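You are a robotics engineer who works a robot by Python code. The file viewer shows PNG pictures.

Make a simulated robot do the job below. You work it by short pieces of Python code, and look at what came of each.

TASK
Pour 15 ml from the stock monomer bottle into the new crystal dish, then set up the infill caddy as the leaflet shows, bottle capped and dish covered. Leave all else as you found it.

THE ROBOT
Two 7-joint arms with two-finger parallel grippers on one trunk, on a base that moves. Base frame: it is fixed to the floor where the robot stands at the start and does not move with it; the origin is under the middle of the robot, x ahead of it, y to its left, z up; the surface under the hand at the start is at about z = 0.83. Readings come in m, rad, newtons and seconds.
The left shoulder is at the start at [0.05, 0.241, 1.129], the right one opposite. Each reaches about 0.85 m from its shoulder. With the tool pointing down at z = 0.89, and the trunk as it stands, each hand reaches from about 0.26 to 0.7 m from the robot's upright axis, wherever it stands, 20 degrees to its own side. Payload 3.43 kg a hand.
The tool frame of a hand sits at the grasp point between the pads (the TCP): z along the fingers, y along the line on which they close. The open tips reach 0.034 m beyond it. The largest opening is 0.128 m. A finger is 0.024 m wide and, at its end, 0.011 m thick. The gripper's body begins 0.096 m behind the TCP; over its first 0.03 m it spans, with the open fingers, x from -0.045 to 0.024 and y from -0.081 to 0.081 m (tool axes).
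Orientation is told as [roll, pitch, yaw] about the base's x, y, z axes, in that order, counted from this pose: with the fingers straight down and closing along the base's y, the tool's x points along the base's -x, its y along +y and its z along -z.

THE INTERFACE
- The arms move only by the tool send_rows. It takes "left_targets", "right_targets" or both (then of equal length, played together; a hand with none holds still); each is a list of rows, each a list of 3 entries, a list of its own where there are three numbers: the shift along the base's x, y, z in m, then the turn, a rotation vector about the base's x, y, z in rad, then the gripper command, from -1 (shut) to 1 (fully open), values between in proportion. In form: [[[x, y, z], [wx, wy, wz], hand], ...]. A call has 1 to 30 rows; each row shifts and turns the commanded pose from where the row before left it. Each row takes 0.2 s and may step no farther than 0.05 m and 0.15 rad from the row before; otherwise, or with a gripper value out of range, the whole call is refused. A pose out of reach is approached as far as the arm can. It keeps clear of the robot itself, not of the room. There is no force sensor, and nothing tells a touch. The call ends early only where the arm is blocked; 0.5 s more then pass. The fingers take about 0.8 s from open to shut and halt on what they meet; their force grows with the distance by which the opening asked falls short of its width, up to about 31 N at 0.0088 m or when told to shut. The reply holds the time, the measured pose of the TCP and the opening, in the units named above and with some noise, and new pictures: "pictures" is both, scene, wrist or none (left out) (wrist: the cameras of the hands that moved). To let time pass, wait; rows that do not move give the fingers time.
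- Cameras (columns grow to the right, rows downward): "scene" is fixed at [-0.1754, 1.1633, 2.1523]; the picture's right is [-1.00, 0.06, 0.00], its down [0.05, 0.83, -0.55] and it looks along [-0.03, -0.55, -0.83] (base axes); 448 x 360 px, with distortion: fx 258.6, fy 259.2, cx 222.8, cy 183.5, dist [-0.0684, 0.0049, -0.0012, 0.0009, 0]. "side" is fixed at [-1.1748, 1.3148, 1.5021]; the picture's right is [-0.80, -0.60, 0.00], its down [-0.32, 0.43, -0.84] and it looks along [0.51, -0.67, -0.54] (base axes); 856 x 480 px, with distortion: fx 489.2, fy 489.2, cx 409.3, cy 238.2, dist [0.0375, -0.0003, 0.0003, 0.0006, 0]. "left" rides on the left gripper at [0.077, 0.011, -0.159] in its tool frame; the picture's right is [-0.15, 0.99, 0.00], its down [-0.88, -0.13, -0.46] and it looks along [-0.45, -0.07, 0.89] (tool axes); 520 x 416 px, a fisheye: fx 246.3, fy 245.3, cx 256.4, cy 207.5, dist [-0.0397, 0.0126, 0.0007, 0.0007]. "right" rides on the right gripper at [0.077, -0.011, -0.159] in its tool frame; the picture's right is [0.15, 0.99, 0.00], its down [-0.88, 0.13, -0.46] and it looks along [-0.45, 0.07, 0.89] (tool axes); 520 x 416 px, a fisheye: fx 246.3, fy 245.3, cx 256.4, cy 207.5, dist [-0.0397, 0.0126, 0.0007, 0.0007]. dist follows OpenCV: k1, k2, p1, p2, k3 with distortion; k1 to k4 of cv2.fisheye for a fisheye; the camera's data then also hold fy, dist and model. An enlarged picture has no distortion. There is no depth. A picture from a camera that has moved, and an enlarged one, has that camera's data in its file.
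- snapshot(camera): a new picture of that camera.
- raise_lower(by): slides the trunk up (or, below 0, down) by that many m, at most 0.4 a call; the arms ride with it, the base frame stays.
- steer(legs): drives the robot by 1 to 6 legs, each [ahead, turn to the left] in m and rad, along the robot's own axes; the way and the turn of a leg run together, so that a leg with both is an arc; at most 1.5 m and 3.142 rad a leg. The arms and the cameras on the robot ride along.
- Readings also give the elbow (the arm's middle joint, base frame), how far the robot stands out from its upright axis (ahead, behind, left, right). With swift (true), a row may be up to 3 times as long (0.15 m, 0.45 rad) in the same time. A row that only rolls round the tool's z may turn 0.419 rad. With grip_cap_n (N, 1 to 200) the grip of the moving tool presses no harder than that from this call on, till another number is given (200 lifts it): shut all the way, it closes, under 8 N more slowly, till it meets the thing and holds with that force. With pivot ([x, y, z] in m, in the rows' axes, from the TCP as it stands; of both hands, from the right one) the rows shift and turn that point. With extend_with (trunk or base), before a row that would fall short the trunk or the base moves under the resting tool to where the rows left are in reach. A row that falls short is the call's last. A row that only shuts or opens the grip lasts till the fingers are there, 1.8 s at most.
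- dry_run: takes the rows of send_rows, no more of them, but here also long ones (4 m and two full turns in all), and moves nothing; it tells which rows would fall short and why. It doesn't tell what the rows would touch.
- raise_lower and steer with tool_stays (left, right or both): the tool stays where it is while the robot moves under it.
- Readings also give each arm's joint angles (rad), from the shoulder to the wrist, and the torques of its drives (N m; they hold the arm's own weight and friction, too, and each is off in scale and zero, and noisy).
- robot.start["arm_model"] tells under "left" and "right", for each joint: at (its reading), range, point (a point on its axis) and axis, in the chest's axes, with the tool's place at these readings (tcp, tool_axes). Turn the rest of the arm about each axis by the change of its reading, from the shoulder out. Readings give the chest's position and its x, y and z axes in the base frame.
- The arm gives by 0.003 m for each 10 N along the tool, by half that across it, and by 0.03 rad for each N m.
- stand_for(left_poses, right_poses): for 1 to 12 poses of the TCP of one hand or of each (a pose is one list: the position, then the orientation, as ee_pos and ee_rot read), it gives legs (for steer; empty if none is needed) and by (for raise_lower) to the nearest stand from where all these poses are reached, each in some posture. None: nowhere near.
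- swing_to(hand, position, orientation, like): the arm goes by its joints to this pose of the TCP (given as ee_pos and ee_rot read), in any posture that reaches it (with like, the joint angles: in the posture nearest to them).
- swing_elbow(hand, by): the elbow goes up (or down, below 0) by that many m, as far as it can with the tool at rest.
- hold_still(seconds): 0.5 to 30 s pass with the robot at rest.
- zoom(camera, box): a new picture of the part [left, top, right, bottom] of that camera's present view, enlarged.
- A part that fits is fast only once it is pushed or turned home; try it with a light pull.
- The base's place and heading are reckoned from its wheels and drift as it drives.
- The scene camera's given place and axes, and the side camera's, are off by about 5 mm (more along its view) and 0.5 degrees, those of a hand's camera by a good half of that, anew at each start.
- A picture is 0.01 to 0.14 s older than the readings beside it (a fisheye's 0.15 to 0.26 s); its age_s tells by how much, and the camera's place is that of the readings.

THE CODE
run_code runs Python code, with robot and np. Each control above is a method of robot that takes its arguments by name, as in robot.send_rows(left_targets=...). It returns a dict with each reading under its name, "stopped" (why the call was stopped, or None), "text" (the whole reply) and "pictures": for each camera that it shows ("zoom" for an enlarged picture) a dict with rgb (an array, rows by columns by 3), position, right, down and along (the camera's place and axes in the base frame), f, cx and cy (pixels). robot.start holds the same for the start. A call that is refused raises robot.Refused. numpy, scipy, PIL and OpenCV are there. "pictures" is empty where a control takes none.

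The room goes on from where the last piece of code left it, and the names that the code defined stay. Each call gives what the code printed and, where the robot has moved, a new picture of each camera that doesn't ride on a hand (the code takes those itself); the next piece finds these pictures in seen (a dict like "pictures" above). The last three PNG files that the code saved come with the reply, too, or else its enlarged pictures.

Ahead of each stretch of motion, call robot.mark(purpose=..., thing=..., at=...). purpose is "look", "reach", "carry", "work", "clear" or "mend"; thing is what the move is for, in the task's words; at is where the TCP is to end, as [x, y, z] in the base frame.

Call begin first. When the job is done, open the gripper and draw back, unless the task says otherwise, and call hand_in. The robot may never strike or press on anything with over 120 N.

Request:
begin()

```text
The code runs in /workdir/runs/start0.
t: 0.0
left_ee_pos: [0.1704, 0.6027, 1.077]
left_ee_rot: [0.0, 0.001, -0.001]
left_finger_gap: 0.128
left_joint angles: [0.915, 2.313, -0.812, 1.744, 2.035, -1.716, -0.368]
left_joint torques: [-1.2, 11.49, 7.27, -2.13, 0.01, 0.04, -0.01]
left_elbow: [-0.0971, 0.48, 1.2615]
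right_ee_pos: [0.4391, 0.0347, 1.1069]
right_ee_rot: [0.0, -0.001, 0.001]
right_finger_gap: 0.1278
right_joint angles: [1.829, 0.0, -1.197, 1.223, 1.703, -2.002, 1.302]
right_joint torques: [14.43, 1.95, 5.55, -1.7, 0.07, 0.07, -0.25]
right_elbow: [0.3467, -0.2202, 1.215]
trunk travel left (down, up): [-0.3, 0.101]
robot x, y, heading: [-0.0022, 0.0005, 0.004]
stands out: [0.484, 0.28, 0.684, 0.298]
chest position: [-0.0007, -0.0004, 1.1297]
chest axes: [[1.0, 0.0, 0.0], [0.0, 1.0, 0.0], [0.0, 0.0, 1.0]]
at 0 s; pictures: scene, side
```

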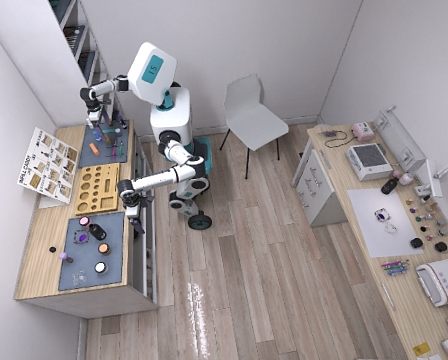

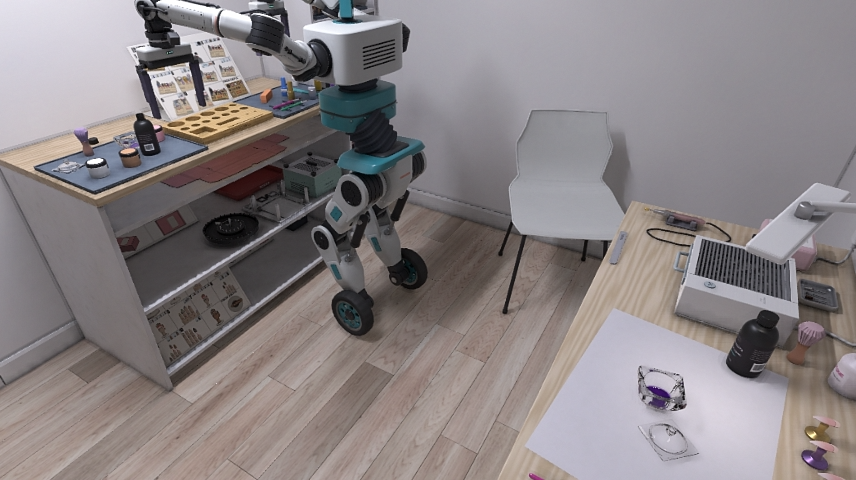

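```python
from PIL import Image
import cv2, json
print(robot.start.keys())
def save(p,name,scale=1):
    im=Image.fromarray(np.asarray(p['rgb']).astype(np.uint8))
    if scale!=1: im=im.resize((int(im.width*scale),int(im.height*scale)),Image.LANCZOS)
    im.save(name); return name
def Z(cam,box,name=None):
    r=robot.zoom(camera=cam,box=box); p=r['pictures']['zoom']
    if name: save(p,name)
    return p
z1=Z('scene',[10,115,100,210],'z1.png')
z2=Z('scene',[40,200,140,300],'z2.png')
z3=Z('scene',[65,110,145,220],'z3.png')
print({k:(v if k!='rgb' else v.shape) for k,v in z1.items()})
print(robot.start['arm_model'])
```

```text
dict_keys(['stopped', 'text', 't', 'left_ee_pos', 'left_ee_rot', 'left_finger_gap', 'left_joint angles', 'left_joint torques', 'left_elbow', 'right_ee_pos', 'right_ee_rot', 'right_finger_gap', 'right_joint angles', 'right_joint torques', 'right_elbow', 'trunk travel left (down, up)', 'robot x, y, heading', 'stands out', 'chest position', 'chest axes', 'pictures', 'arm_model'])
{'position': array([-0.1754,  1.1633,  2.1523]), 'right': array([-0.9982,  0.0606,  0.    ]), 'down': array([ 0.0505,  0.8323, -0.5521]), 'along': array([-0.0335, -0.5511, -0.8338]), 'f': 925.6, 'cx': 850.7, 'cy': 257.8, 'age_s': 0.117, 'rgb': (358, 448, 3)}
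{'left': {'at': [0.9149, 2.31204, -0.81245, 1.74289, 2.03505, -1.71583, -0.36861], 'range': [[-1.15192, 2.96706], [-0.40143, 2.56563], [-2.56563, 2.56563], [0.03491, 2.51327], [-2.86234, 2.86234], [-2.00713, 2.00713], [-3.00197, 3.00197]], 'point': [[0.05, 0.1768, 0.0], [0.05, 0.2412, 0.0], [0.0002, 0.3097, 0.0383], [-0.099, 0.4796, 0.132], [-0.018, 0.5301, 0.1548], [0.1702, 0.6028, 0.1843], [0.1702, 0.6028, 0.1293]], 'axis': [[0.0, -1.0, 0.0], [0.6099, 0.0, 0.7925], [0.5351, -0.7376, -0.4118], [-0.0407, 0.4644, -0.8847], [-0.923, -0.3566, -0.1447], [0.3605, -0.9328, -0.0001], [-0.0001, -0.0002, 1.0]], 'slides': [False, False, False, False, False, False, False], 'tcp': [0.1703, 0.6029, -0.0517], 'tool_axes': [[-1.0, -0.0001, -0.0001], [-0.0001, 1.0, 0.0002], [0.0001, 0.0002, -1.0]]}, 'right': {'at': [1.82911, -0.00035, -1.19747, 1.22295, 1.70327, -2.00259, 1.30167], 'range': [[-1.15192, 2.96706], [-0.40143, 2.56563], [-2.56563, 2.56563], [0.03491, 2.51327], [-2.86234, 2.86234], [-2.00713, 2.00713], [-3.00197, 3.00197]], 'point': [[0.05, -0.1767, 0.0], [0.05, -0.2411, 0.0], [0.1399, -0.2411, 0.0238], [0.3478, -0.2224, 0.0862], [0.3899, -0.1447, 0.1288], [0.4392, 0.0339, 0.2142], [0.4392, 0.0339, 0.1592]], 'axis': [[0.0, -1.0, 0.0], [0.2554, 0.0, -0.9668], [0.9668, 0.0003, 0.2554], [-0.2377, -0.3648, 0.9002], [0.2417, 0.8755, 0.4185], [0.964, -0.2661, 0.0], [0.0, 0.0001, -1.0]], 'slides': [False, False, False, False, False, False, False], 'tcp': [0.4392, 0.0339, -0.0218], 'tool_axes': [[-1.0, 0.0001, 0.0], [0.0001, 1.0, 0.0001], [0.0, 0.0001, -1.0]]}}
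at 0 s; pictures: z1.png, z2.png, z3.png
```

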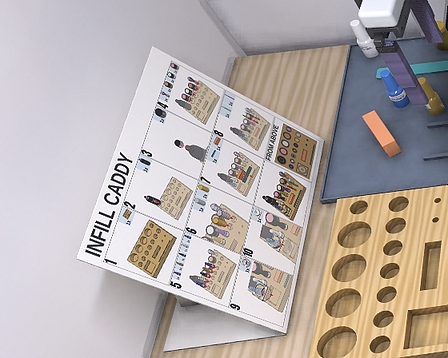

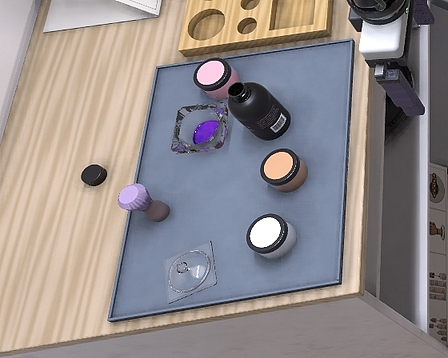

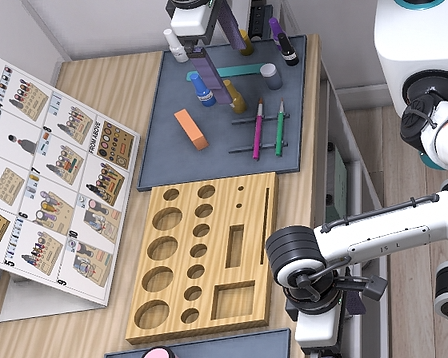

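```python
def rect(p,pts,size):
    M=cv2.getPerspectiveTransform(np.float32(pts),np.float32([[0,0],[size[0],0],[size[0],size[1]],[0,size[1]]]))
    return cv2.warpPerspective(np.asarray(p['rgb']).astype(np.uint8),M,size,flags=cv2.INTER_CUBIC)
a=Z('side',[120,25,263,125],'z1.png')
b=Z('scene',[14,122,89,207])
save(b,'z2.png',2)
print(b['rgb'].shape, a['rgb'].shape)
c=Z('side',[20,100,220,205],'z3.png')
```

```text
(358, 448, 3) (479, 856, 3)
at 0 s; pictures: z1.png, z2.png, z3.png
```

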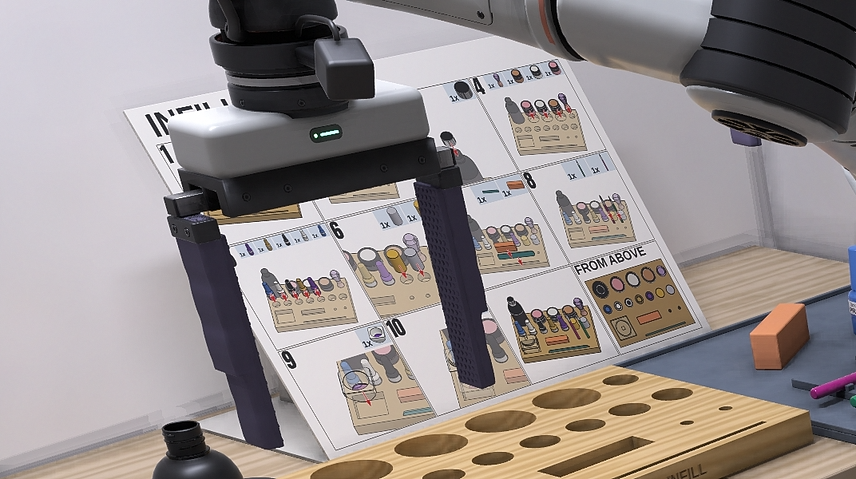

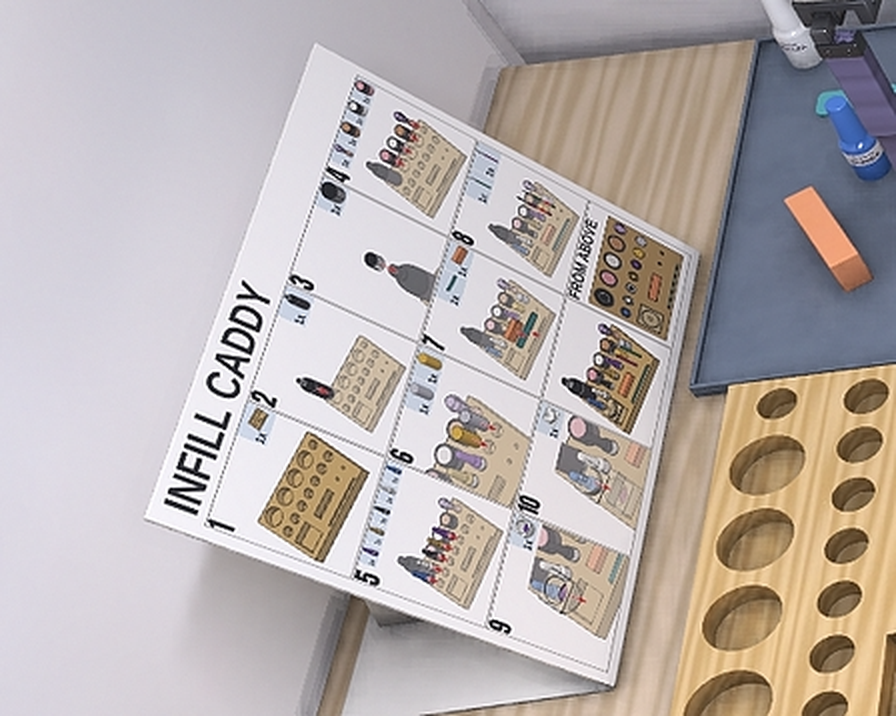

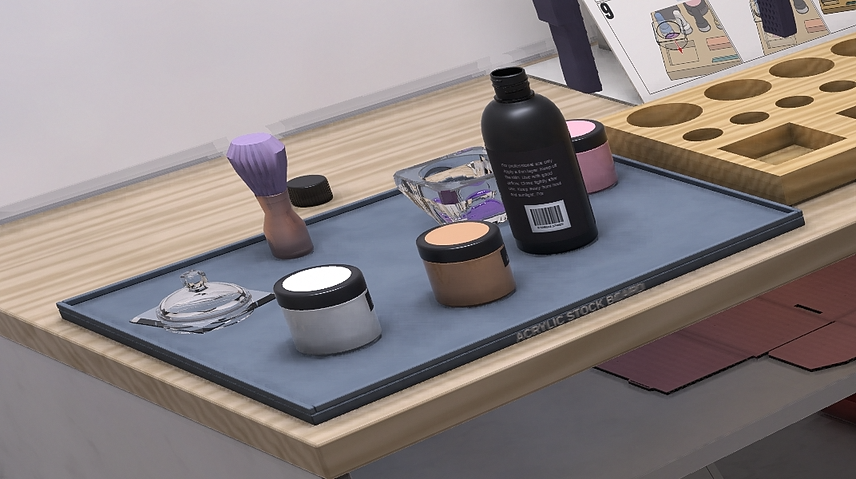

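```python
def S(cam,name=None,scale=1):
    r=robot.snapshot(camera=cam); p=r['pictures'][cam]
    if name: save(p,name,scale)
    return p
L0=S('left','l.png',2); R0=S('right','r.png',2)
print({k:(v if k!='rgb' else v.shape) for k,v in R0.items()})
c=Z('side',[225,60,335,125],'z3.png')
```

```text
{'position': array([0.3618, 0.0218, 1.2651]), 'right': array([-0.1474,  0.989 ,  0.0014]), 'down': array([0.8812, 0.1307, 0.4543]), 'along': array([ 0.4492,  0.0682, -0.8908]), 'f': 246.3, 'cx': 256.4, 'cy': 207.5, 'fy': 245.3, 'dist': array([-0.0397,  0.0126,  0.0007,  0.0007]), 'model': 'fisheye', 'age_s': 0.204, 'rgb': (416, 520, 3)}
at 0 s; pictures: l.png, r.png, z3.png
```

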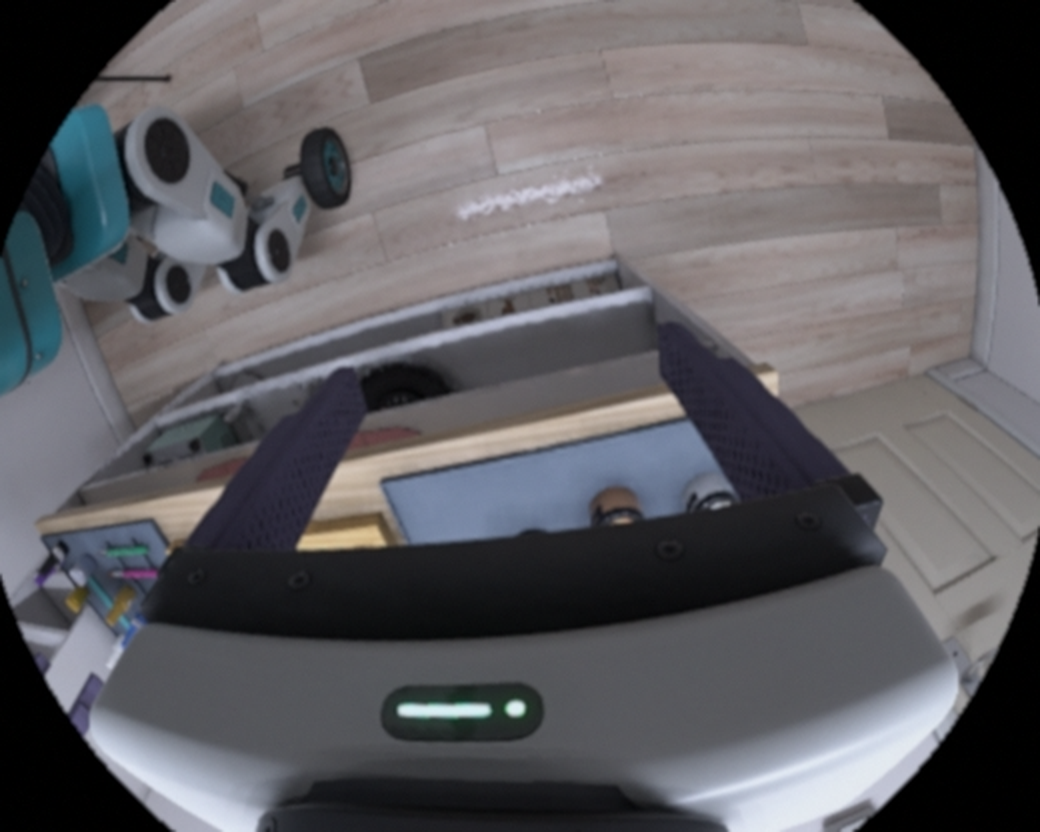

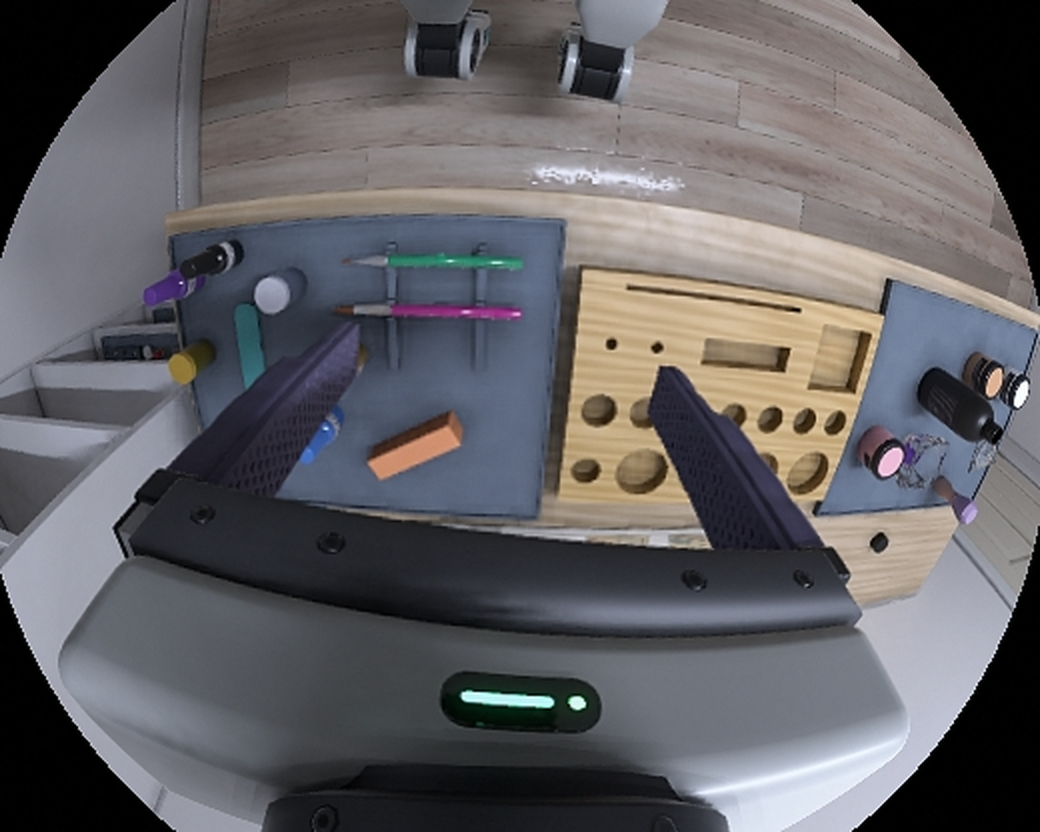

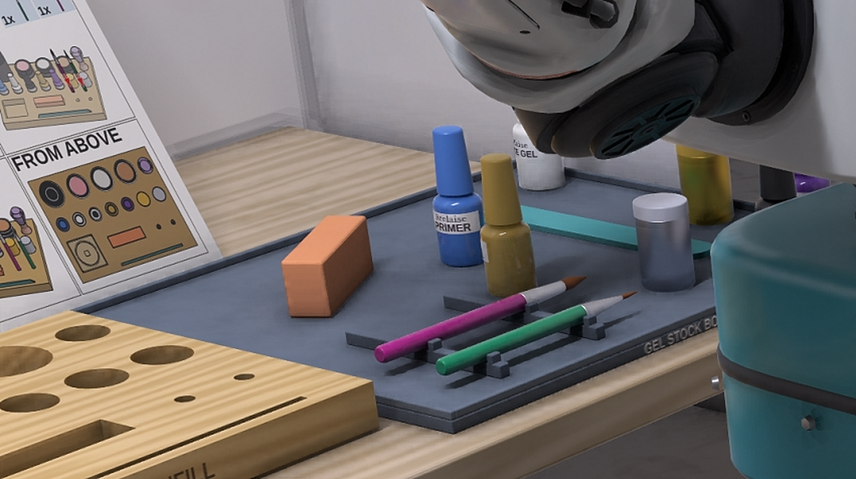

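```python
a=Z('side',[150,30,270,120]); print(a['rgb'].shape,a['f'])
save(a,'z1.png',2)
a=Z('side',[195,55,255,105]); print(a['rgb'].shape,a['f'])
save(a,'z2.png',1.5)
a=Z('scene',[40,150,90,195]); print(a['rgb'].shape,a['f'])
im=Image.fromarray(a['rgb'].astype(np.uint8)).rotate(-90,expand=True); im=im.resize((im.width*3,im.height*3),Image.LANCZOS); im.save('z3.png')
```

```text
(479, 856, 3) 2621.3
(479, 856, 3) 4709.8
(358, 448, 3) 1985.5
at 0 s; pictures: z1.png, z2.png, z3.png
```

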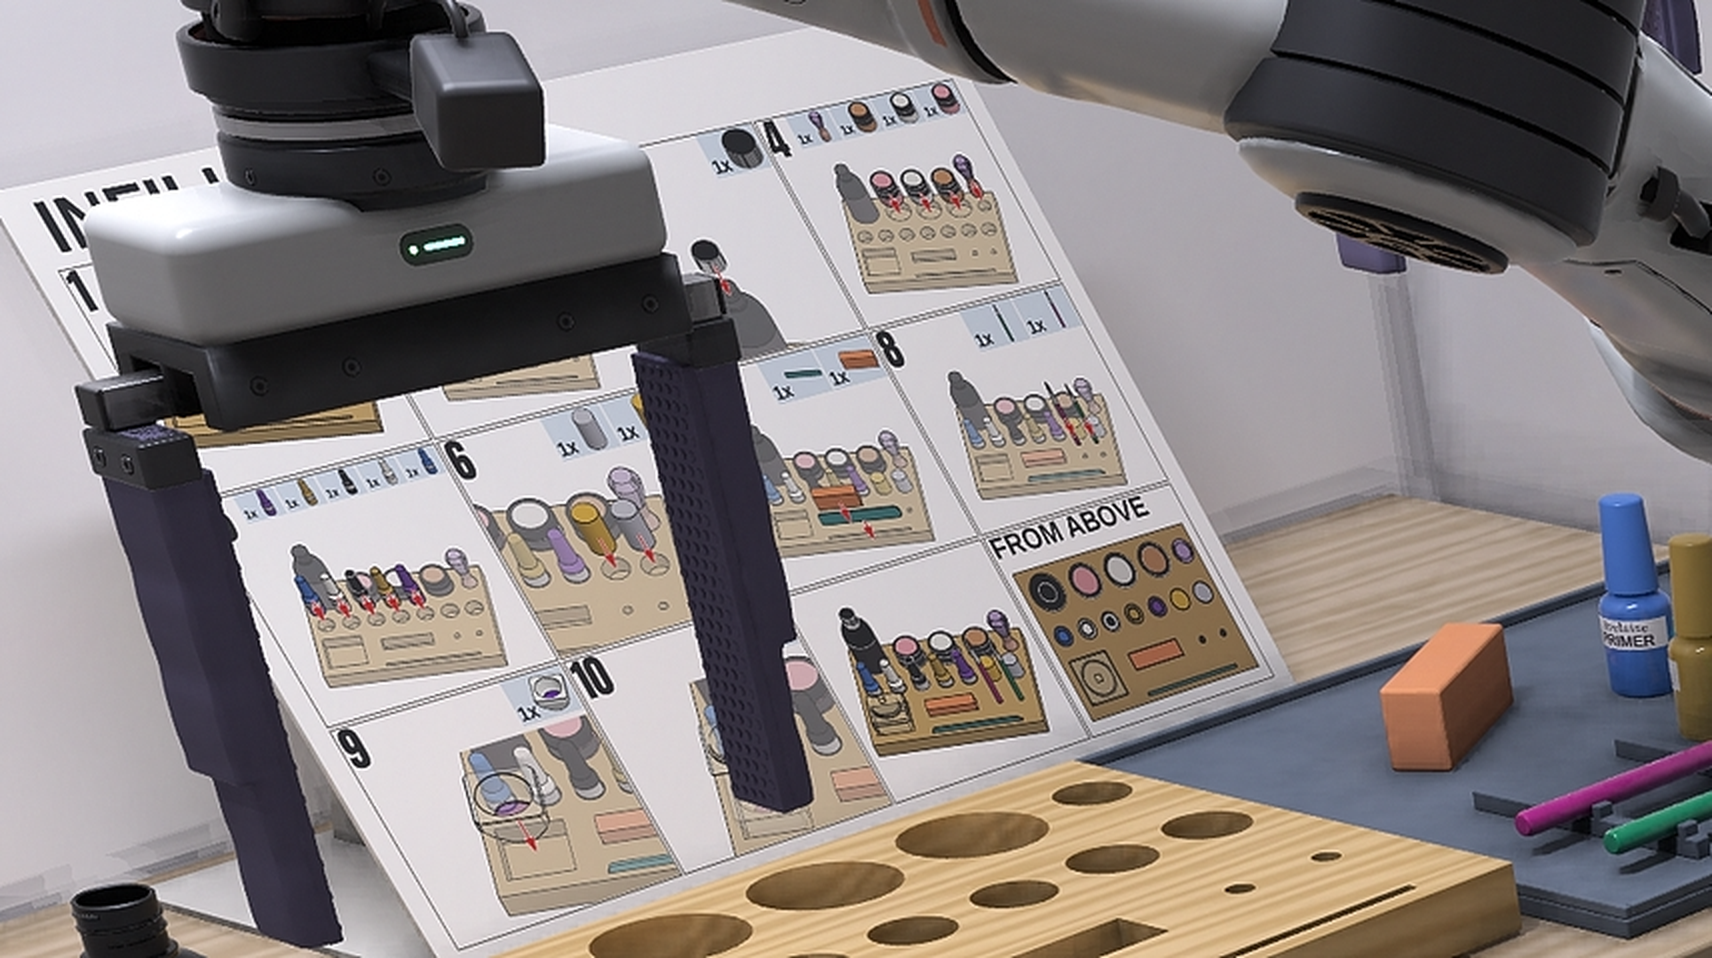

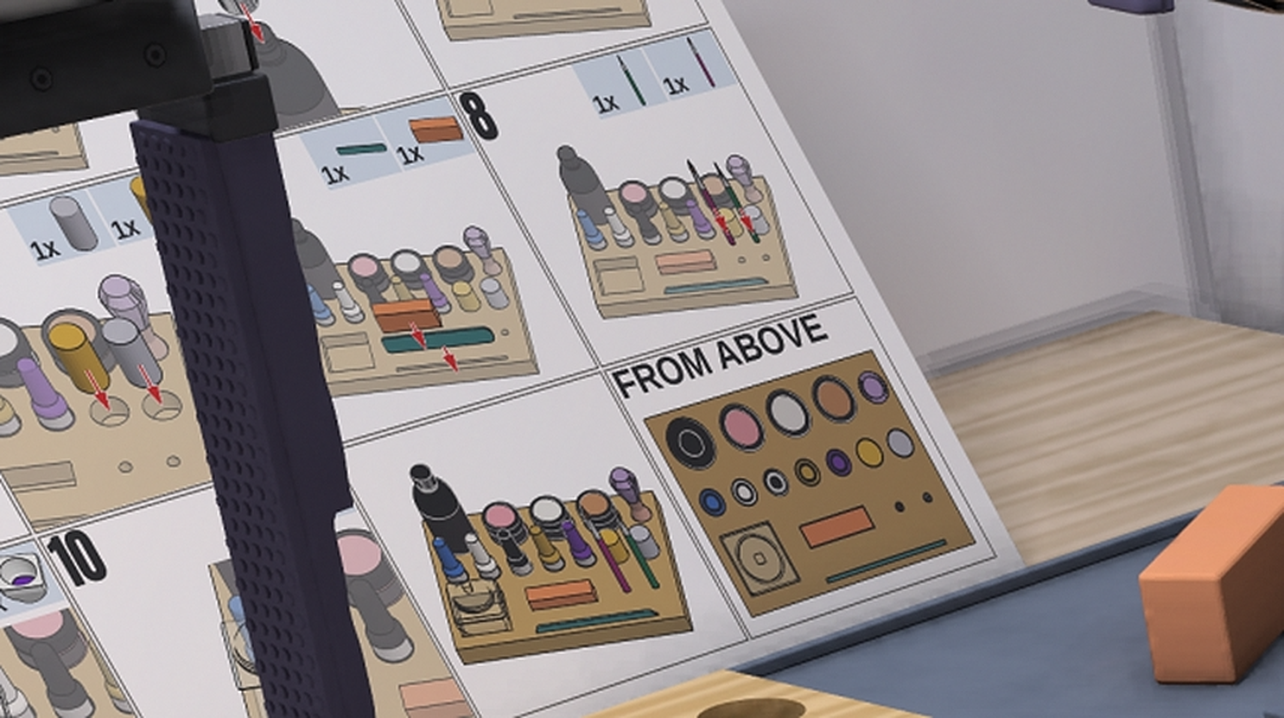

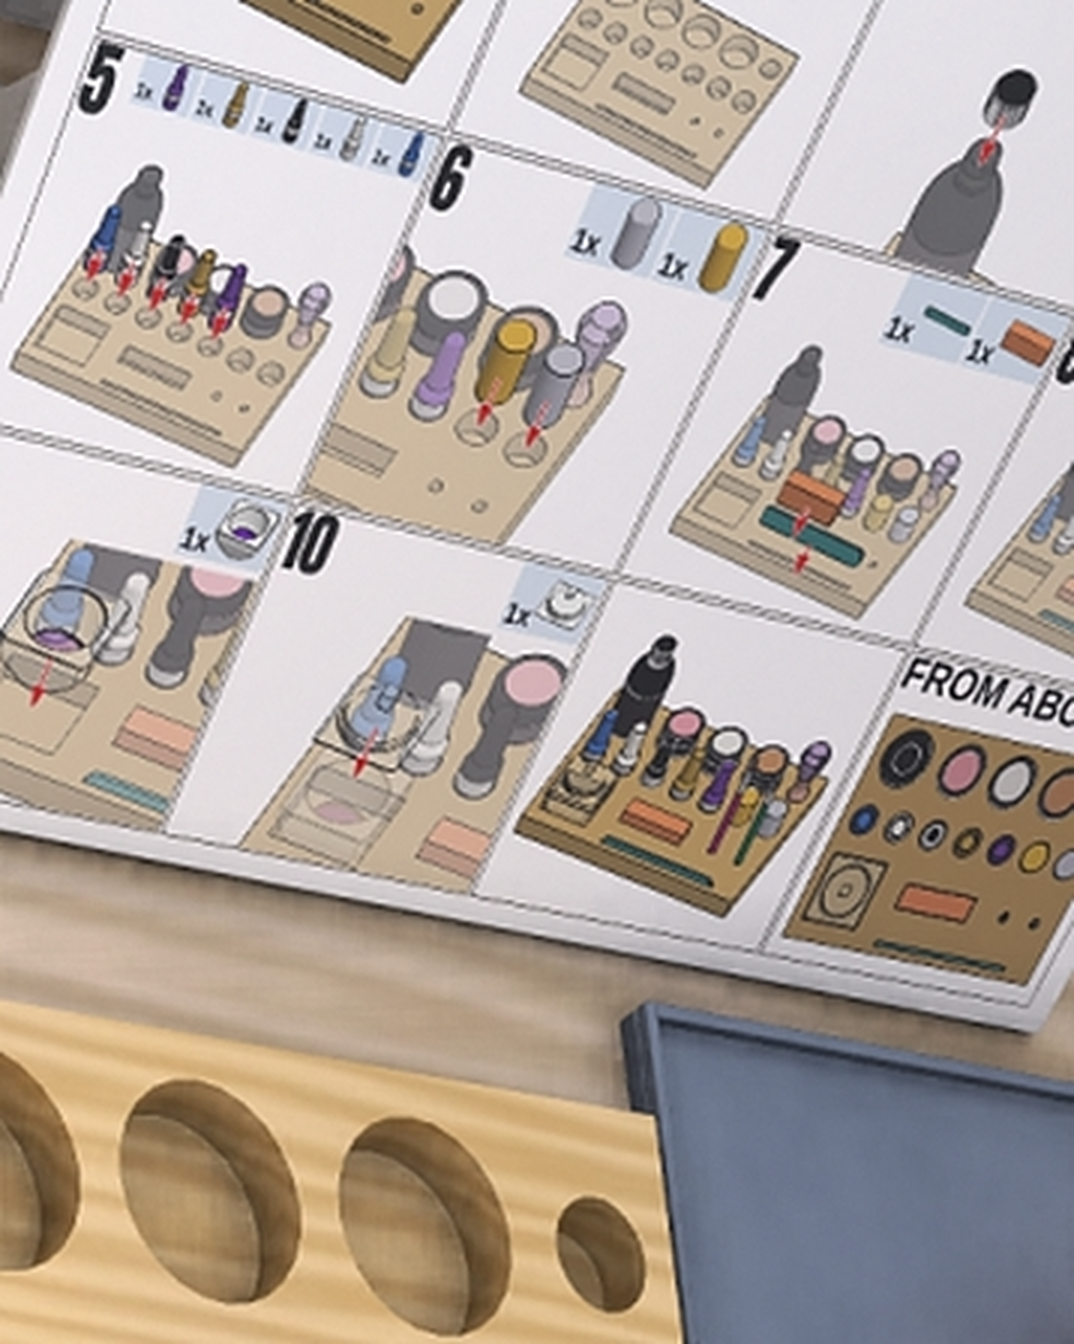

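```python
a=Z('side',[95,108,175,160]); save(a,'z1.png',1.5)
a=Z('scene',[62,212,112,252]); save(a,'z2.png',2.5)
a=Z('side',[600,345,740,470]); save(a,'z3.png',1.5)
```

```text
at 0 s; pictures: z1.png, z2.png, z3.png
```

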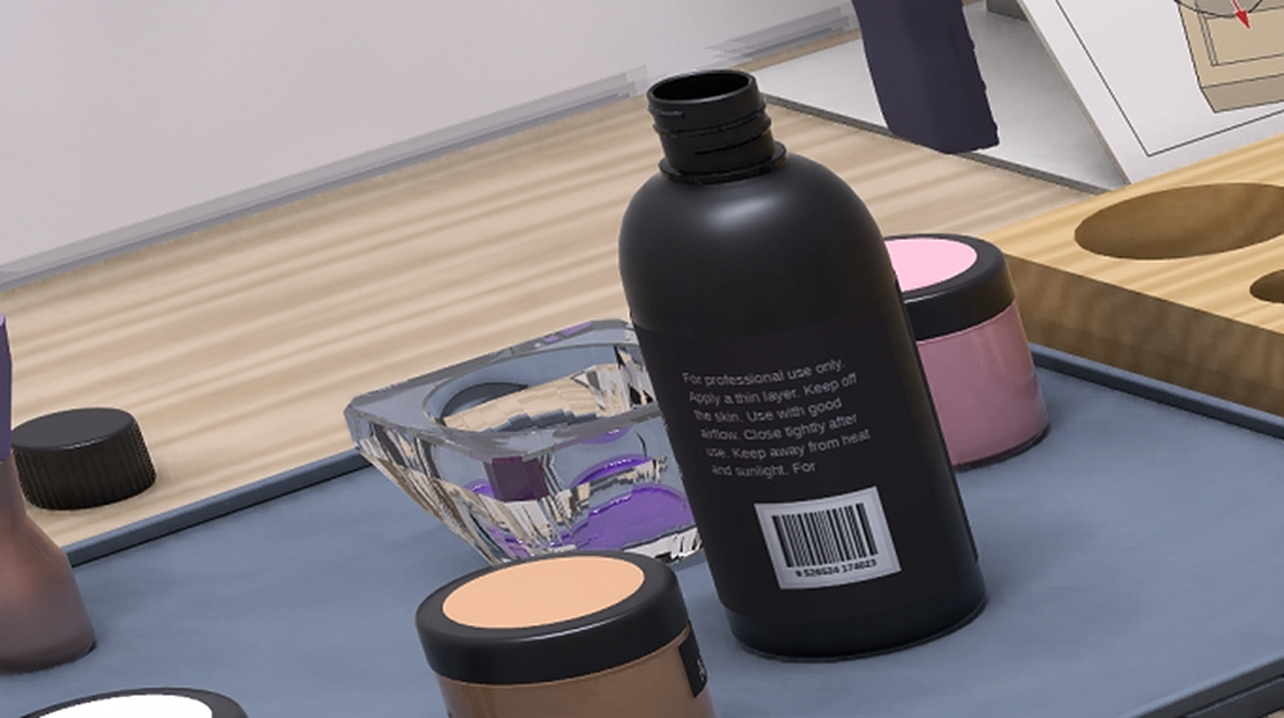

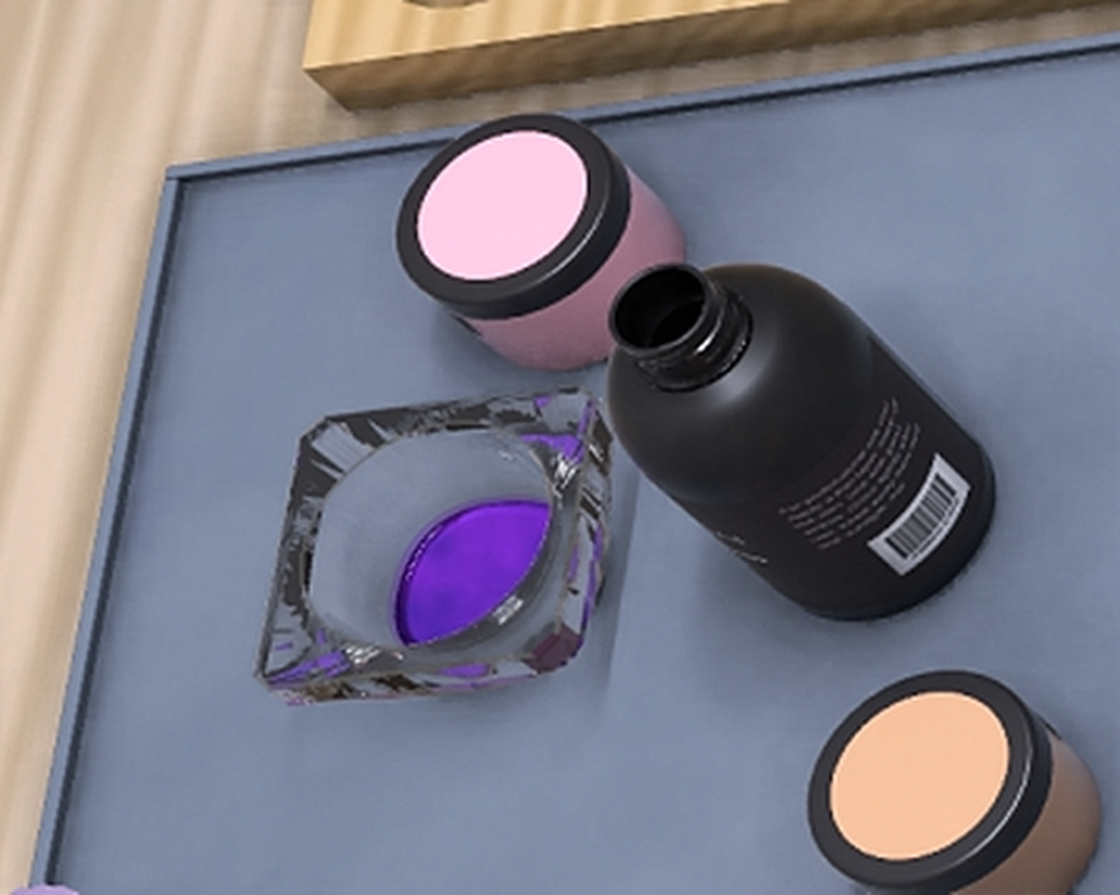

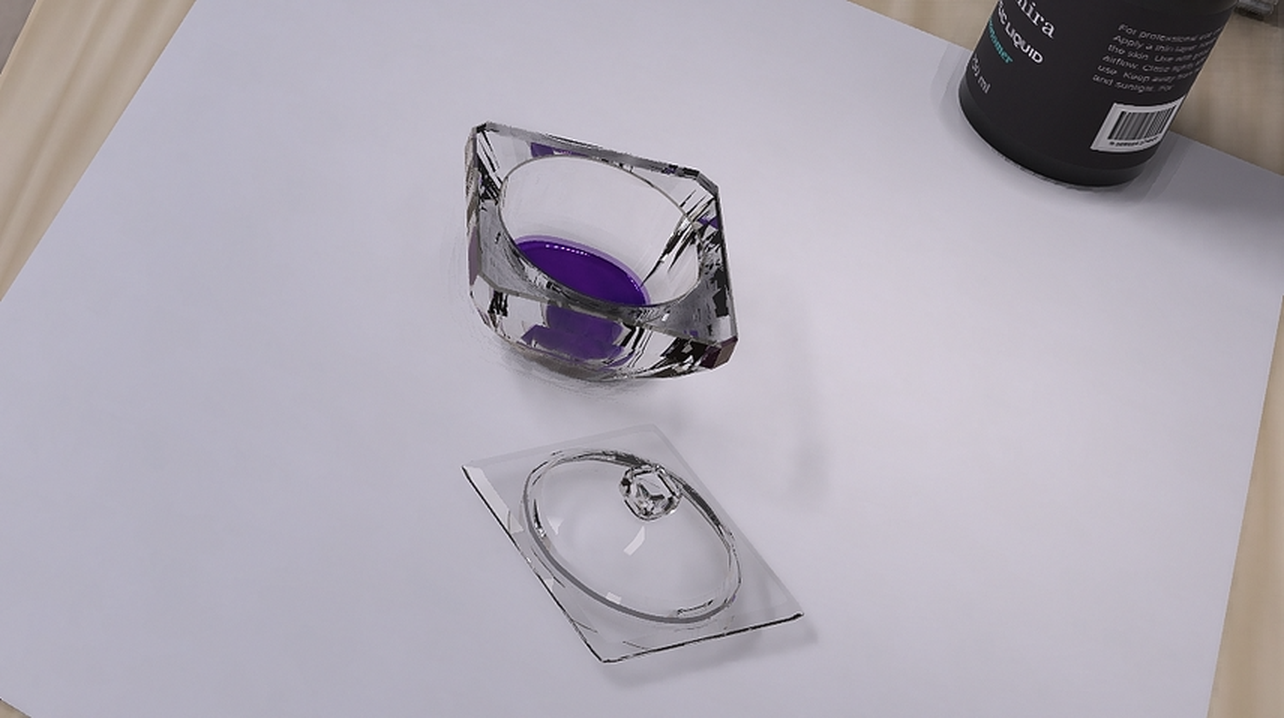

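```python
from scipy.spatial.transform import Rotation as Rot
from scipy.optimize import least_squares
def camR(p): return np.array([p['right'],p['down'],p['along']],float)
def ortho(R):
    u,s,vt=np.linalg.svd(R); return u@vt
def proj(p,X):
    X=np.asarray(X,float); sh=X.shape[:-1]; X=X.reshape(-1,3)
    c=(X-np.asarray(p['position']))@ortho(camR(p)).T
    fx=p['f']; fy=p.get('fy',fx); d=p.get('dist',None)
    if p.get('model',None)=='fisheye':
        r=np.hypot(c[:,0],c[:,1]); th=np.arctan2(r,c[:,2])
        td=th*(1+d[0]*th**2+d[1]*th**4+d[2]*th**6+d[3]*th**8)
        s=td/np.maximum(r,1e-12); x=c[:,0]*s; y=c[:,1]*s
    else:
        x=c[:,0]/c[:,2]; y=c[:,1]/c[:,2]
        if d is not None:
            r2=x*x+y*y; k=1+d[0]*r2+d[1]*r2**2+d[4]*r2**3
            x,y=x*k+2*d[2]*x*y+d[3]*(r2+2*x*x), y*k+d[2]*(r2+2*y*y)+2*d[3]*x*y
    return np.stack([fx*x+p['cx'],fy*y+p['cy']],-1).reshape(sh+(2,))
def ray(p,uv):
    uv=np.asarray(uv,float); sh=uv.shape[:-1]; uv=uv.reshape(-1,2)
    fx=p['f']; fy=p.get('fy',fx); d=p.get('dist',None)
    x=(uv[:,0]-p['cx'])/fx; y=(uv[:,1]-p['cy'])/fy
    if p.get('model',None)=='fisheye':
        td=np.hypot(x,y); th=td.copy()
        for i in range(15): th=td/(1+d[0]*th**2+d[1]*th**4+d[2]*th**6+d[3]*th**8)
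        s=np.sin(th)/np.maximum(td,1e-12); c=np.stack([x*s,y*s,np.cos(th)],-1)
    else:
        if d is not None:
            x0,y0=x.copy(),y.copy()
            for i in range(20):
                r2=x*x+y*y; k=1+d[0]*r2+d[1]*r2**2+d[4]*r2**3
                x,y=(x0-2*d[2]*x*y-d[3]*(r2+2*x*x))/k,(y0-d[2]*(r2+2*y*y)-2*d[3]*x*y)/k
        c=np.stack([x,y,np.ones_like(x)],-1); c/=np.linalg.norm(c,axis=1,keepdims=True)
    return (c@ortho(camR(p))).reshape(sh+(3,))
def hit(p,uv,z):
    d=ray(p,uv); o=np.asarray(p['position']); t=(z-o[2])/d[...,2]; return o+d*t[...,None]
def tri(obs):
    A=np.zeros((3,3)); b=np.zeros(3)
    for p,uv in obs:
        d=ray(p,uv); M=np.eye(3)-np.outer(d,d); A+=M; b+=M@np.asarray(p['position'])
    X=np.linalg.solve(A,b)
    return X,[float(np.linalg.norm(np.cross(ray(p,uv),X-p['position']))) for p,uv in obs]
def plan(p,z,xr,yr,res=0.001,grid=0.05):
    # rows: x decreasing downward, columns: y decreasing to the right
    xs=np.arange(xr[1],xr[0],-res); ys=np.arange(yr[1],yr[0],-res)
    G=np.stack(list(np.meshgrid(xs,ys,indexing='ij'))+[np.full((len(xs),len(ys)),z)],-1)
    uv=proj(p,G).astype(np.float32)
    im=cv2.remap(np.asarray(p['rgb']).astype(np.uint8),uv[...,0],uv[...,1],cv2.INTER_CUBIC)
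    if grid:
        ov=im.copy()
        for x in np.arange(np.ceil(xr[0]/grid)*grid,xr[1],grid):
            r=int(round((xr[1]-x)/res)); cv2.line(ov,(0,r),(im.shape[1],r),(255,255,0),1)
        for y in np.arange(np.ceil(yr[0]/grid)*grid,yr[1],grid):
            c=int(round((yr[1]-y)/res)); cv2.line(ov,(c,0),(c,im.shape[0]),(255,255,0),1)
        im=cv2.addWeighted(ov,0.35,im,0.65,0)
        for x in np.arange(np.ceil(xr[0]/grid)*grid,xr[1],grid):
            r=int(round((xr[1]-x)/res)); cv2.putText(im,'%.2f'%x,(0,r-2),0,0.4,(255,0,0),1)
        for y in np.arange(np.ceil(yr[0]/grid)*grid,yr[1],grid):
            c=int(round((yr[1]-y)/res)); cv2.putText(im,'%.2f'%y,(c+2,12),0,0.4,(255,0,0),1)
    return im
def sv(im,name): Image.fromarray(im).save(name)
np.set_printoptions(precision=4,suppress=True,linewidth=160)
SC=Z('scene',[0,100,170,310]); print(SC['f'])
sv(plan(SC,0.83,(0.2,0.9),(-0.35,1.05)),'z1.png')
sv(plan(R0,0.83,(0.2,0.9),(-0.35,1.05)),'z2.png')
r=robot.zoom(camera='right',box=[270,120,450,270]); p=r['pictures']['zoom']; print({k:(v if k!='rgb' else v.shape) for k,v in p.items()}); save(p,'z3.png',2); print(r['text'])
```

```text
411.3
{'position': array([0.3618, 0.0218, 1.2651]), 'right': array([-0.1474,  0.989 ,  0.0014]), 'down': array([0.8812, 0.1307, 0.4543]), 'along': array([ 0.4492,  0.0682, -0.8908]), 'f': 493.4, 'cx': -27.4, 'cy': 298.3, 'age_s': 0.204, 'rgb': (520, 520, 3)}
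2.00 times; it has an f, cx and cy of its own
at 0 s; pictures: z1.png, z2.png, z3.png
```

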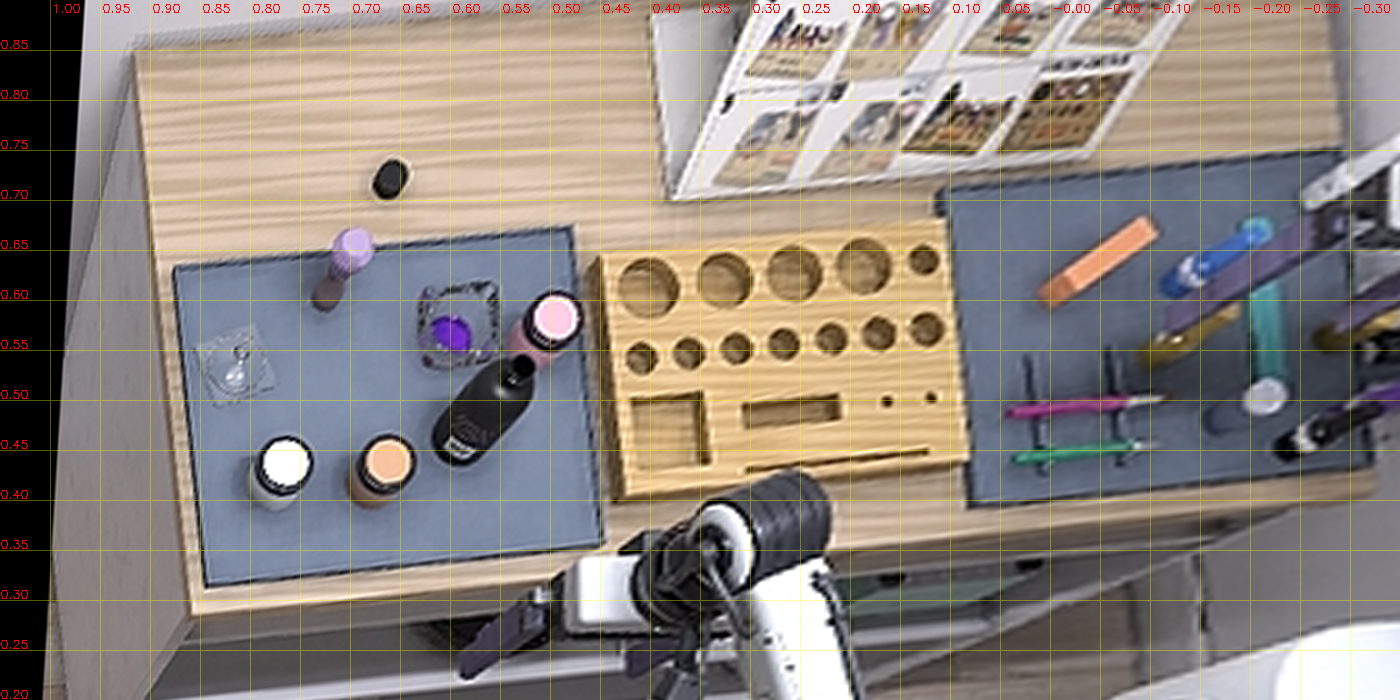

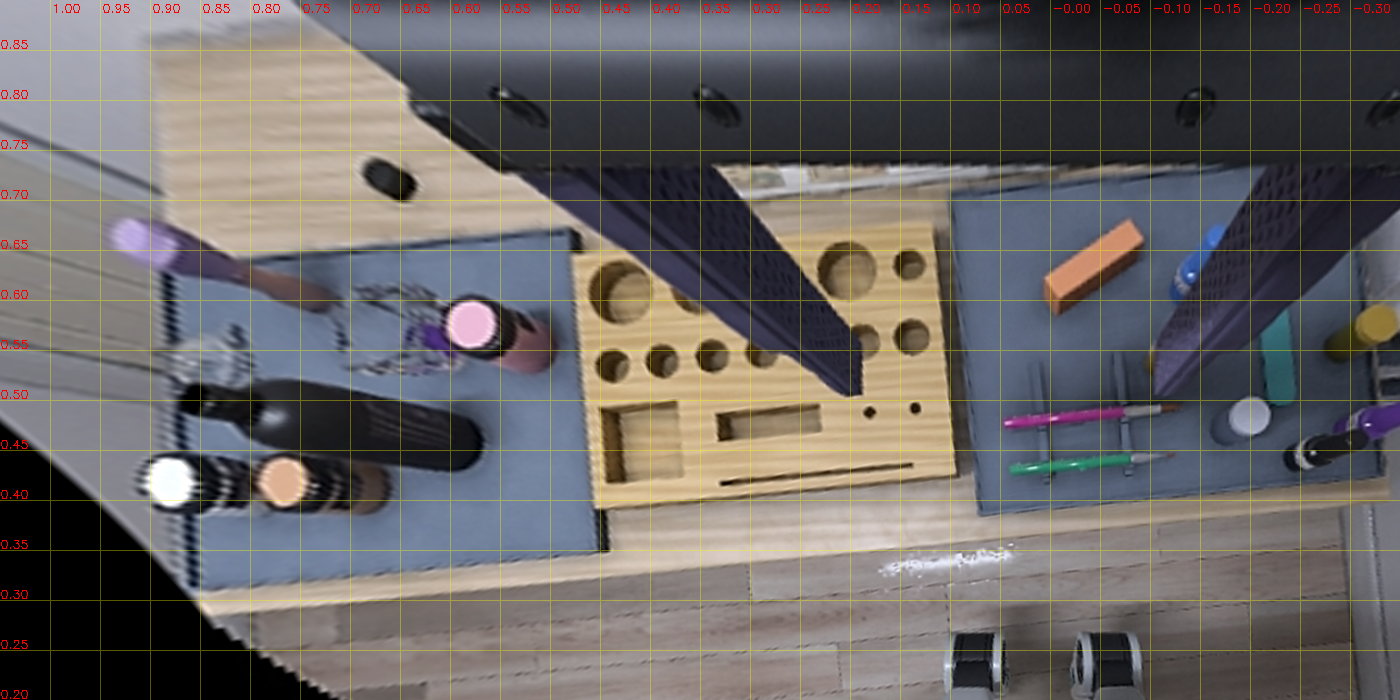

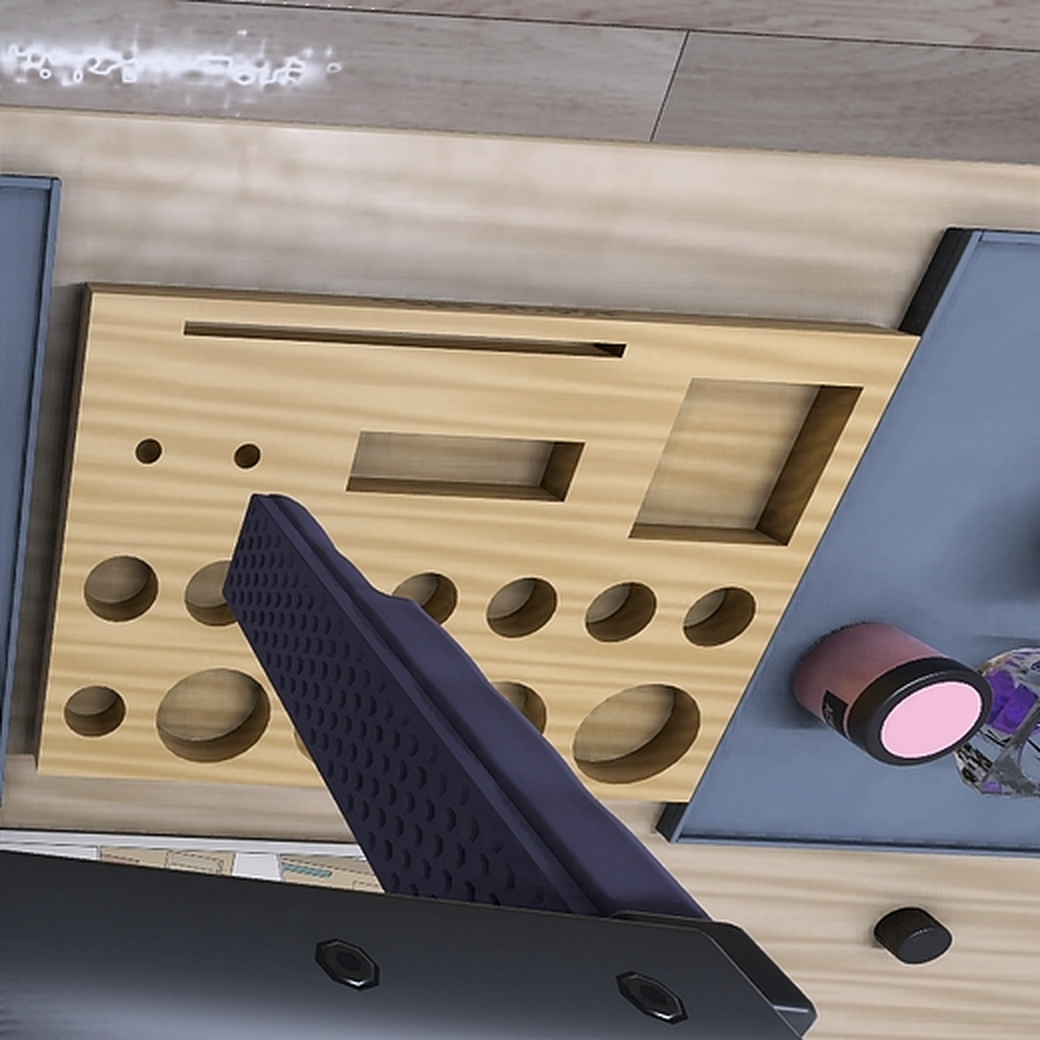

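```python
def Zr(cam,box,name=None,scale=1):
    r=robot.zoom(camera=cam,box=[int(round(b)) for b in box]); p=r['pictures']['zoom']; p['cam']=cam; p['rd']={k:v for k,v in r.items() if k not in('pictures','text')}
    if name: save(p,name,scale)
    return p
a=Zr('right',[60,100,200,240],'z1.png',2)
b=Zr('scene',[75,112,140,170],'z2.png',2.5)
c=Zr('side',[215,55,355,130],'z3.png',1.5)
print(a['rd'])
for i in range(4):
    r=robot.snapshot(camera='right'); print(r['pictures']['right']['position'],r['pictures']['right']['along'], r.get('right_ee_pos'), r.get('t'))
```

```text
{'stopped': None, '2.23 times; it has an f, cx and cy of its own': ''}
[0.3618 0.0218 1.2651] [ 0.4492  0.0682 -0.8908] None None
[0.3618 0.0218 1.2651] [ 0.4492  0.0682 -0.8908] None None
[0.3618 0.0218 1.2651] [ 0.4492  0.0682 -0.8908] None None
[0.3618 0.0218 1.2651] [ 0.4492  0.0682 -0.8908] None None
at 0 s; pictures: z1.png, z2.png, z3.png
```

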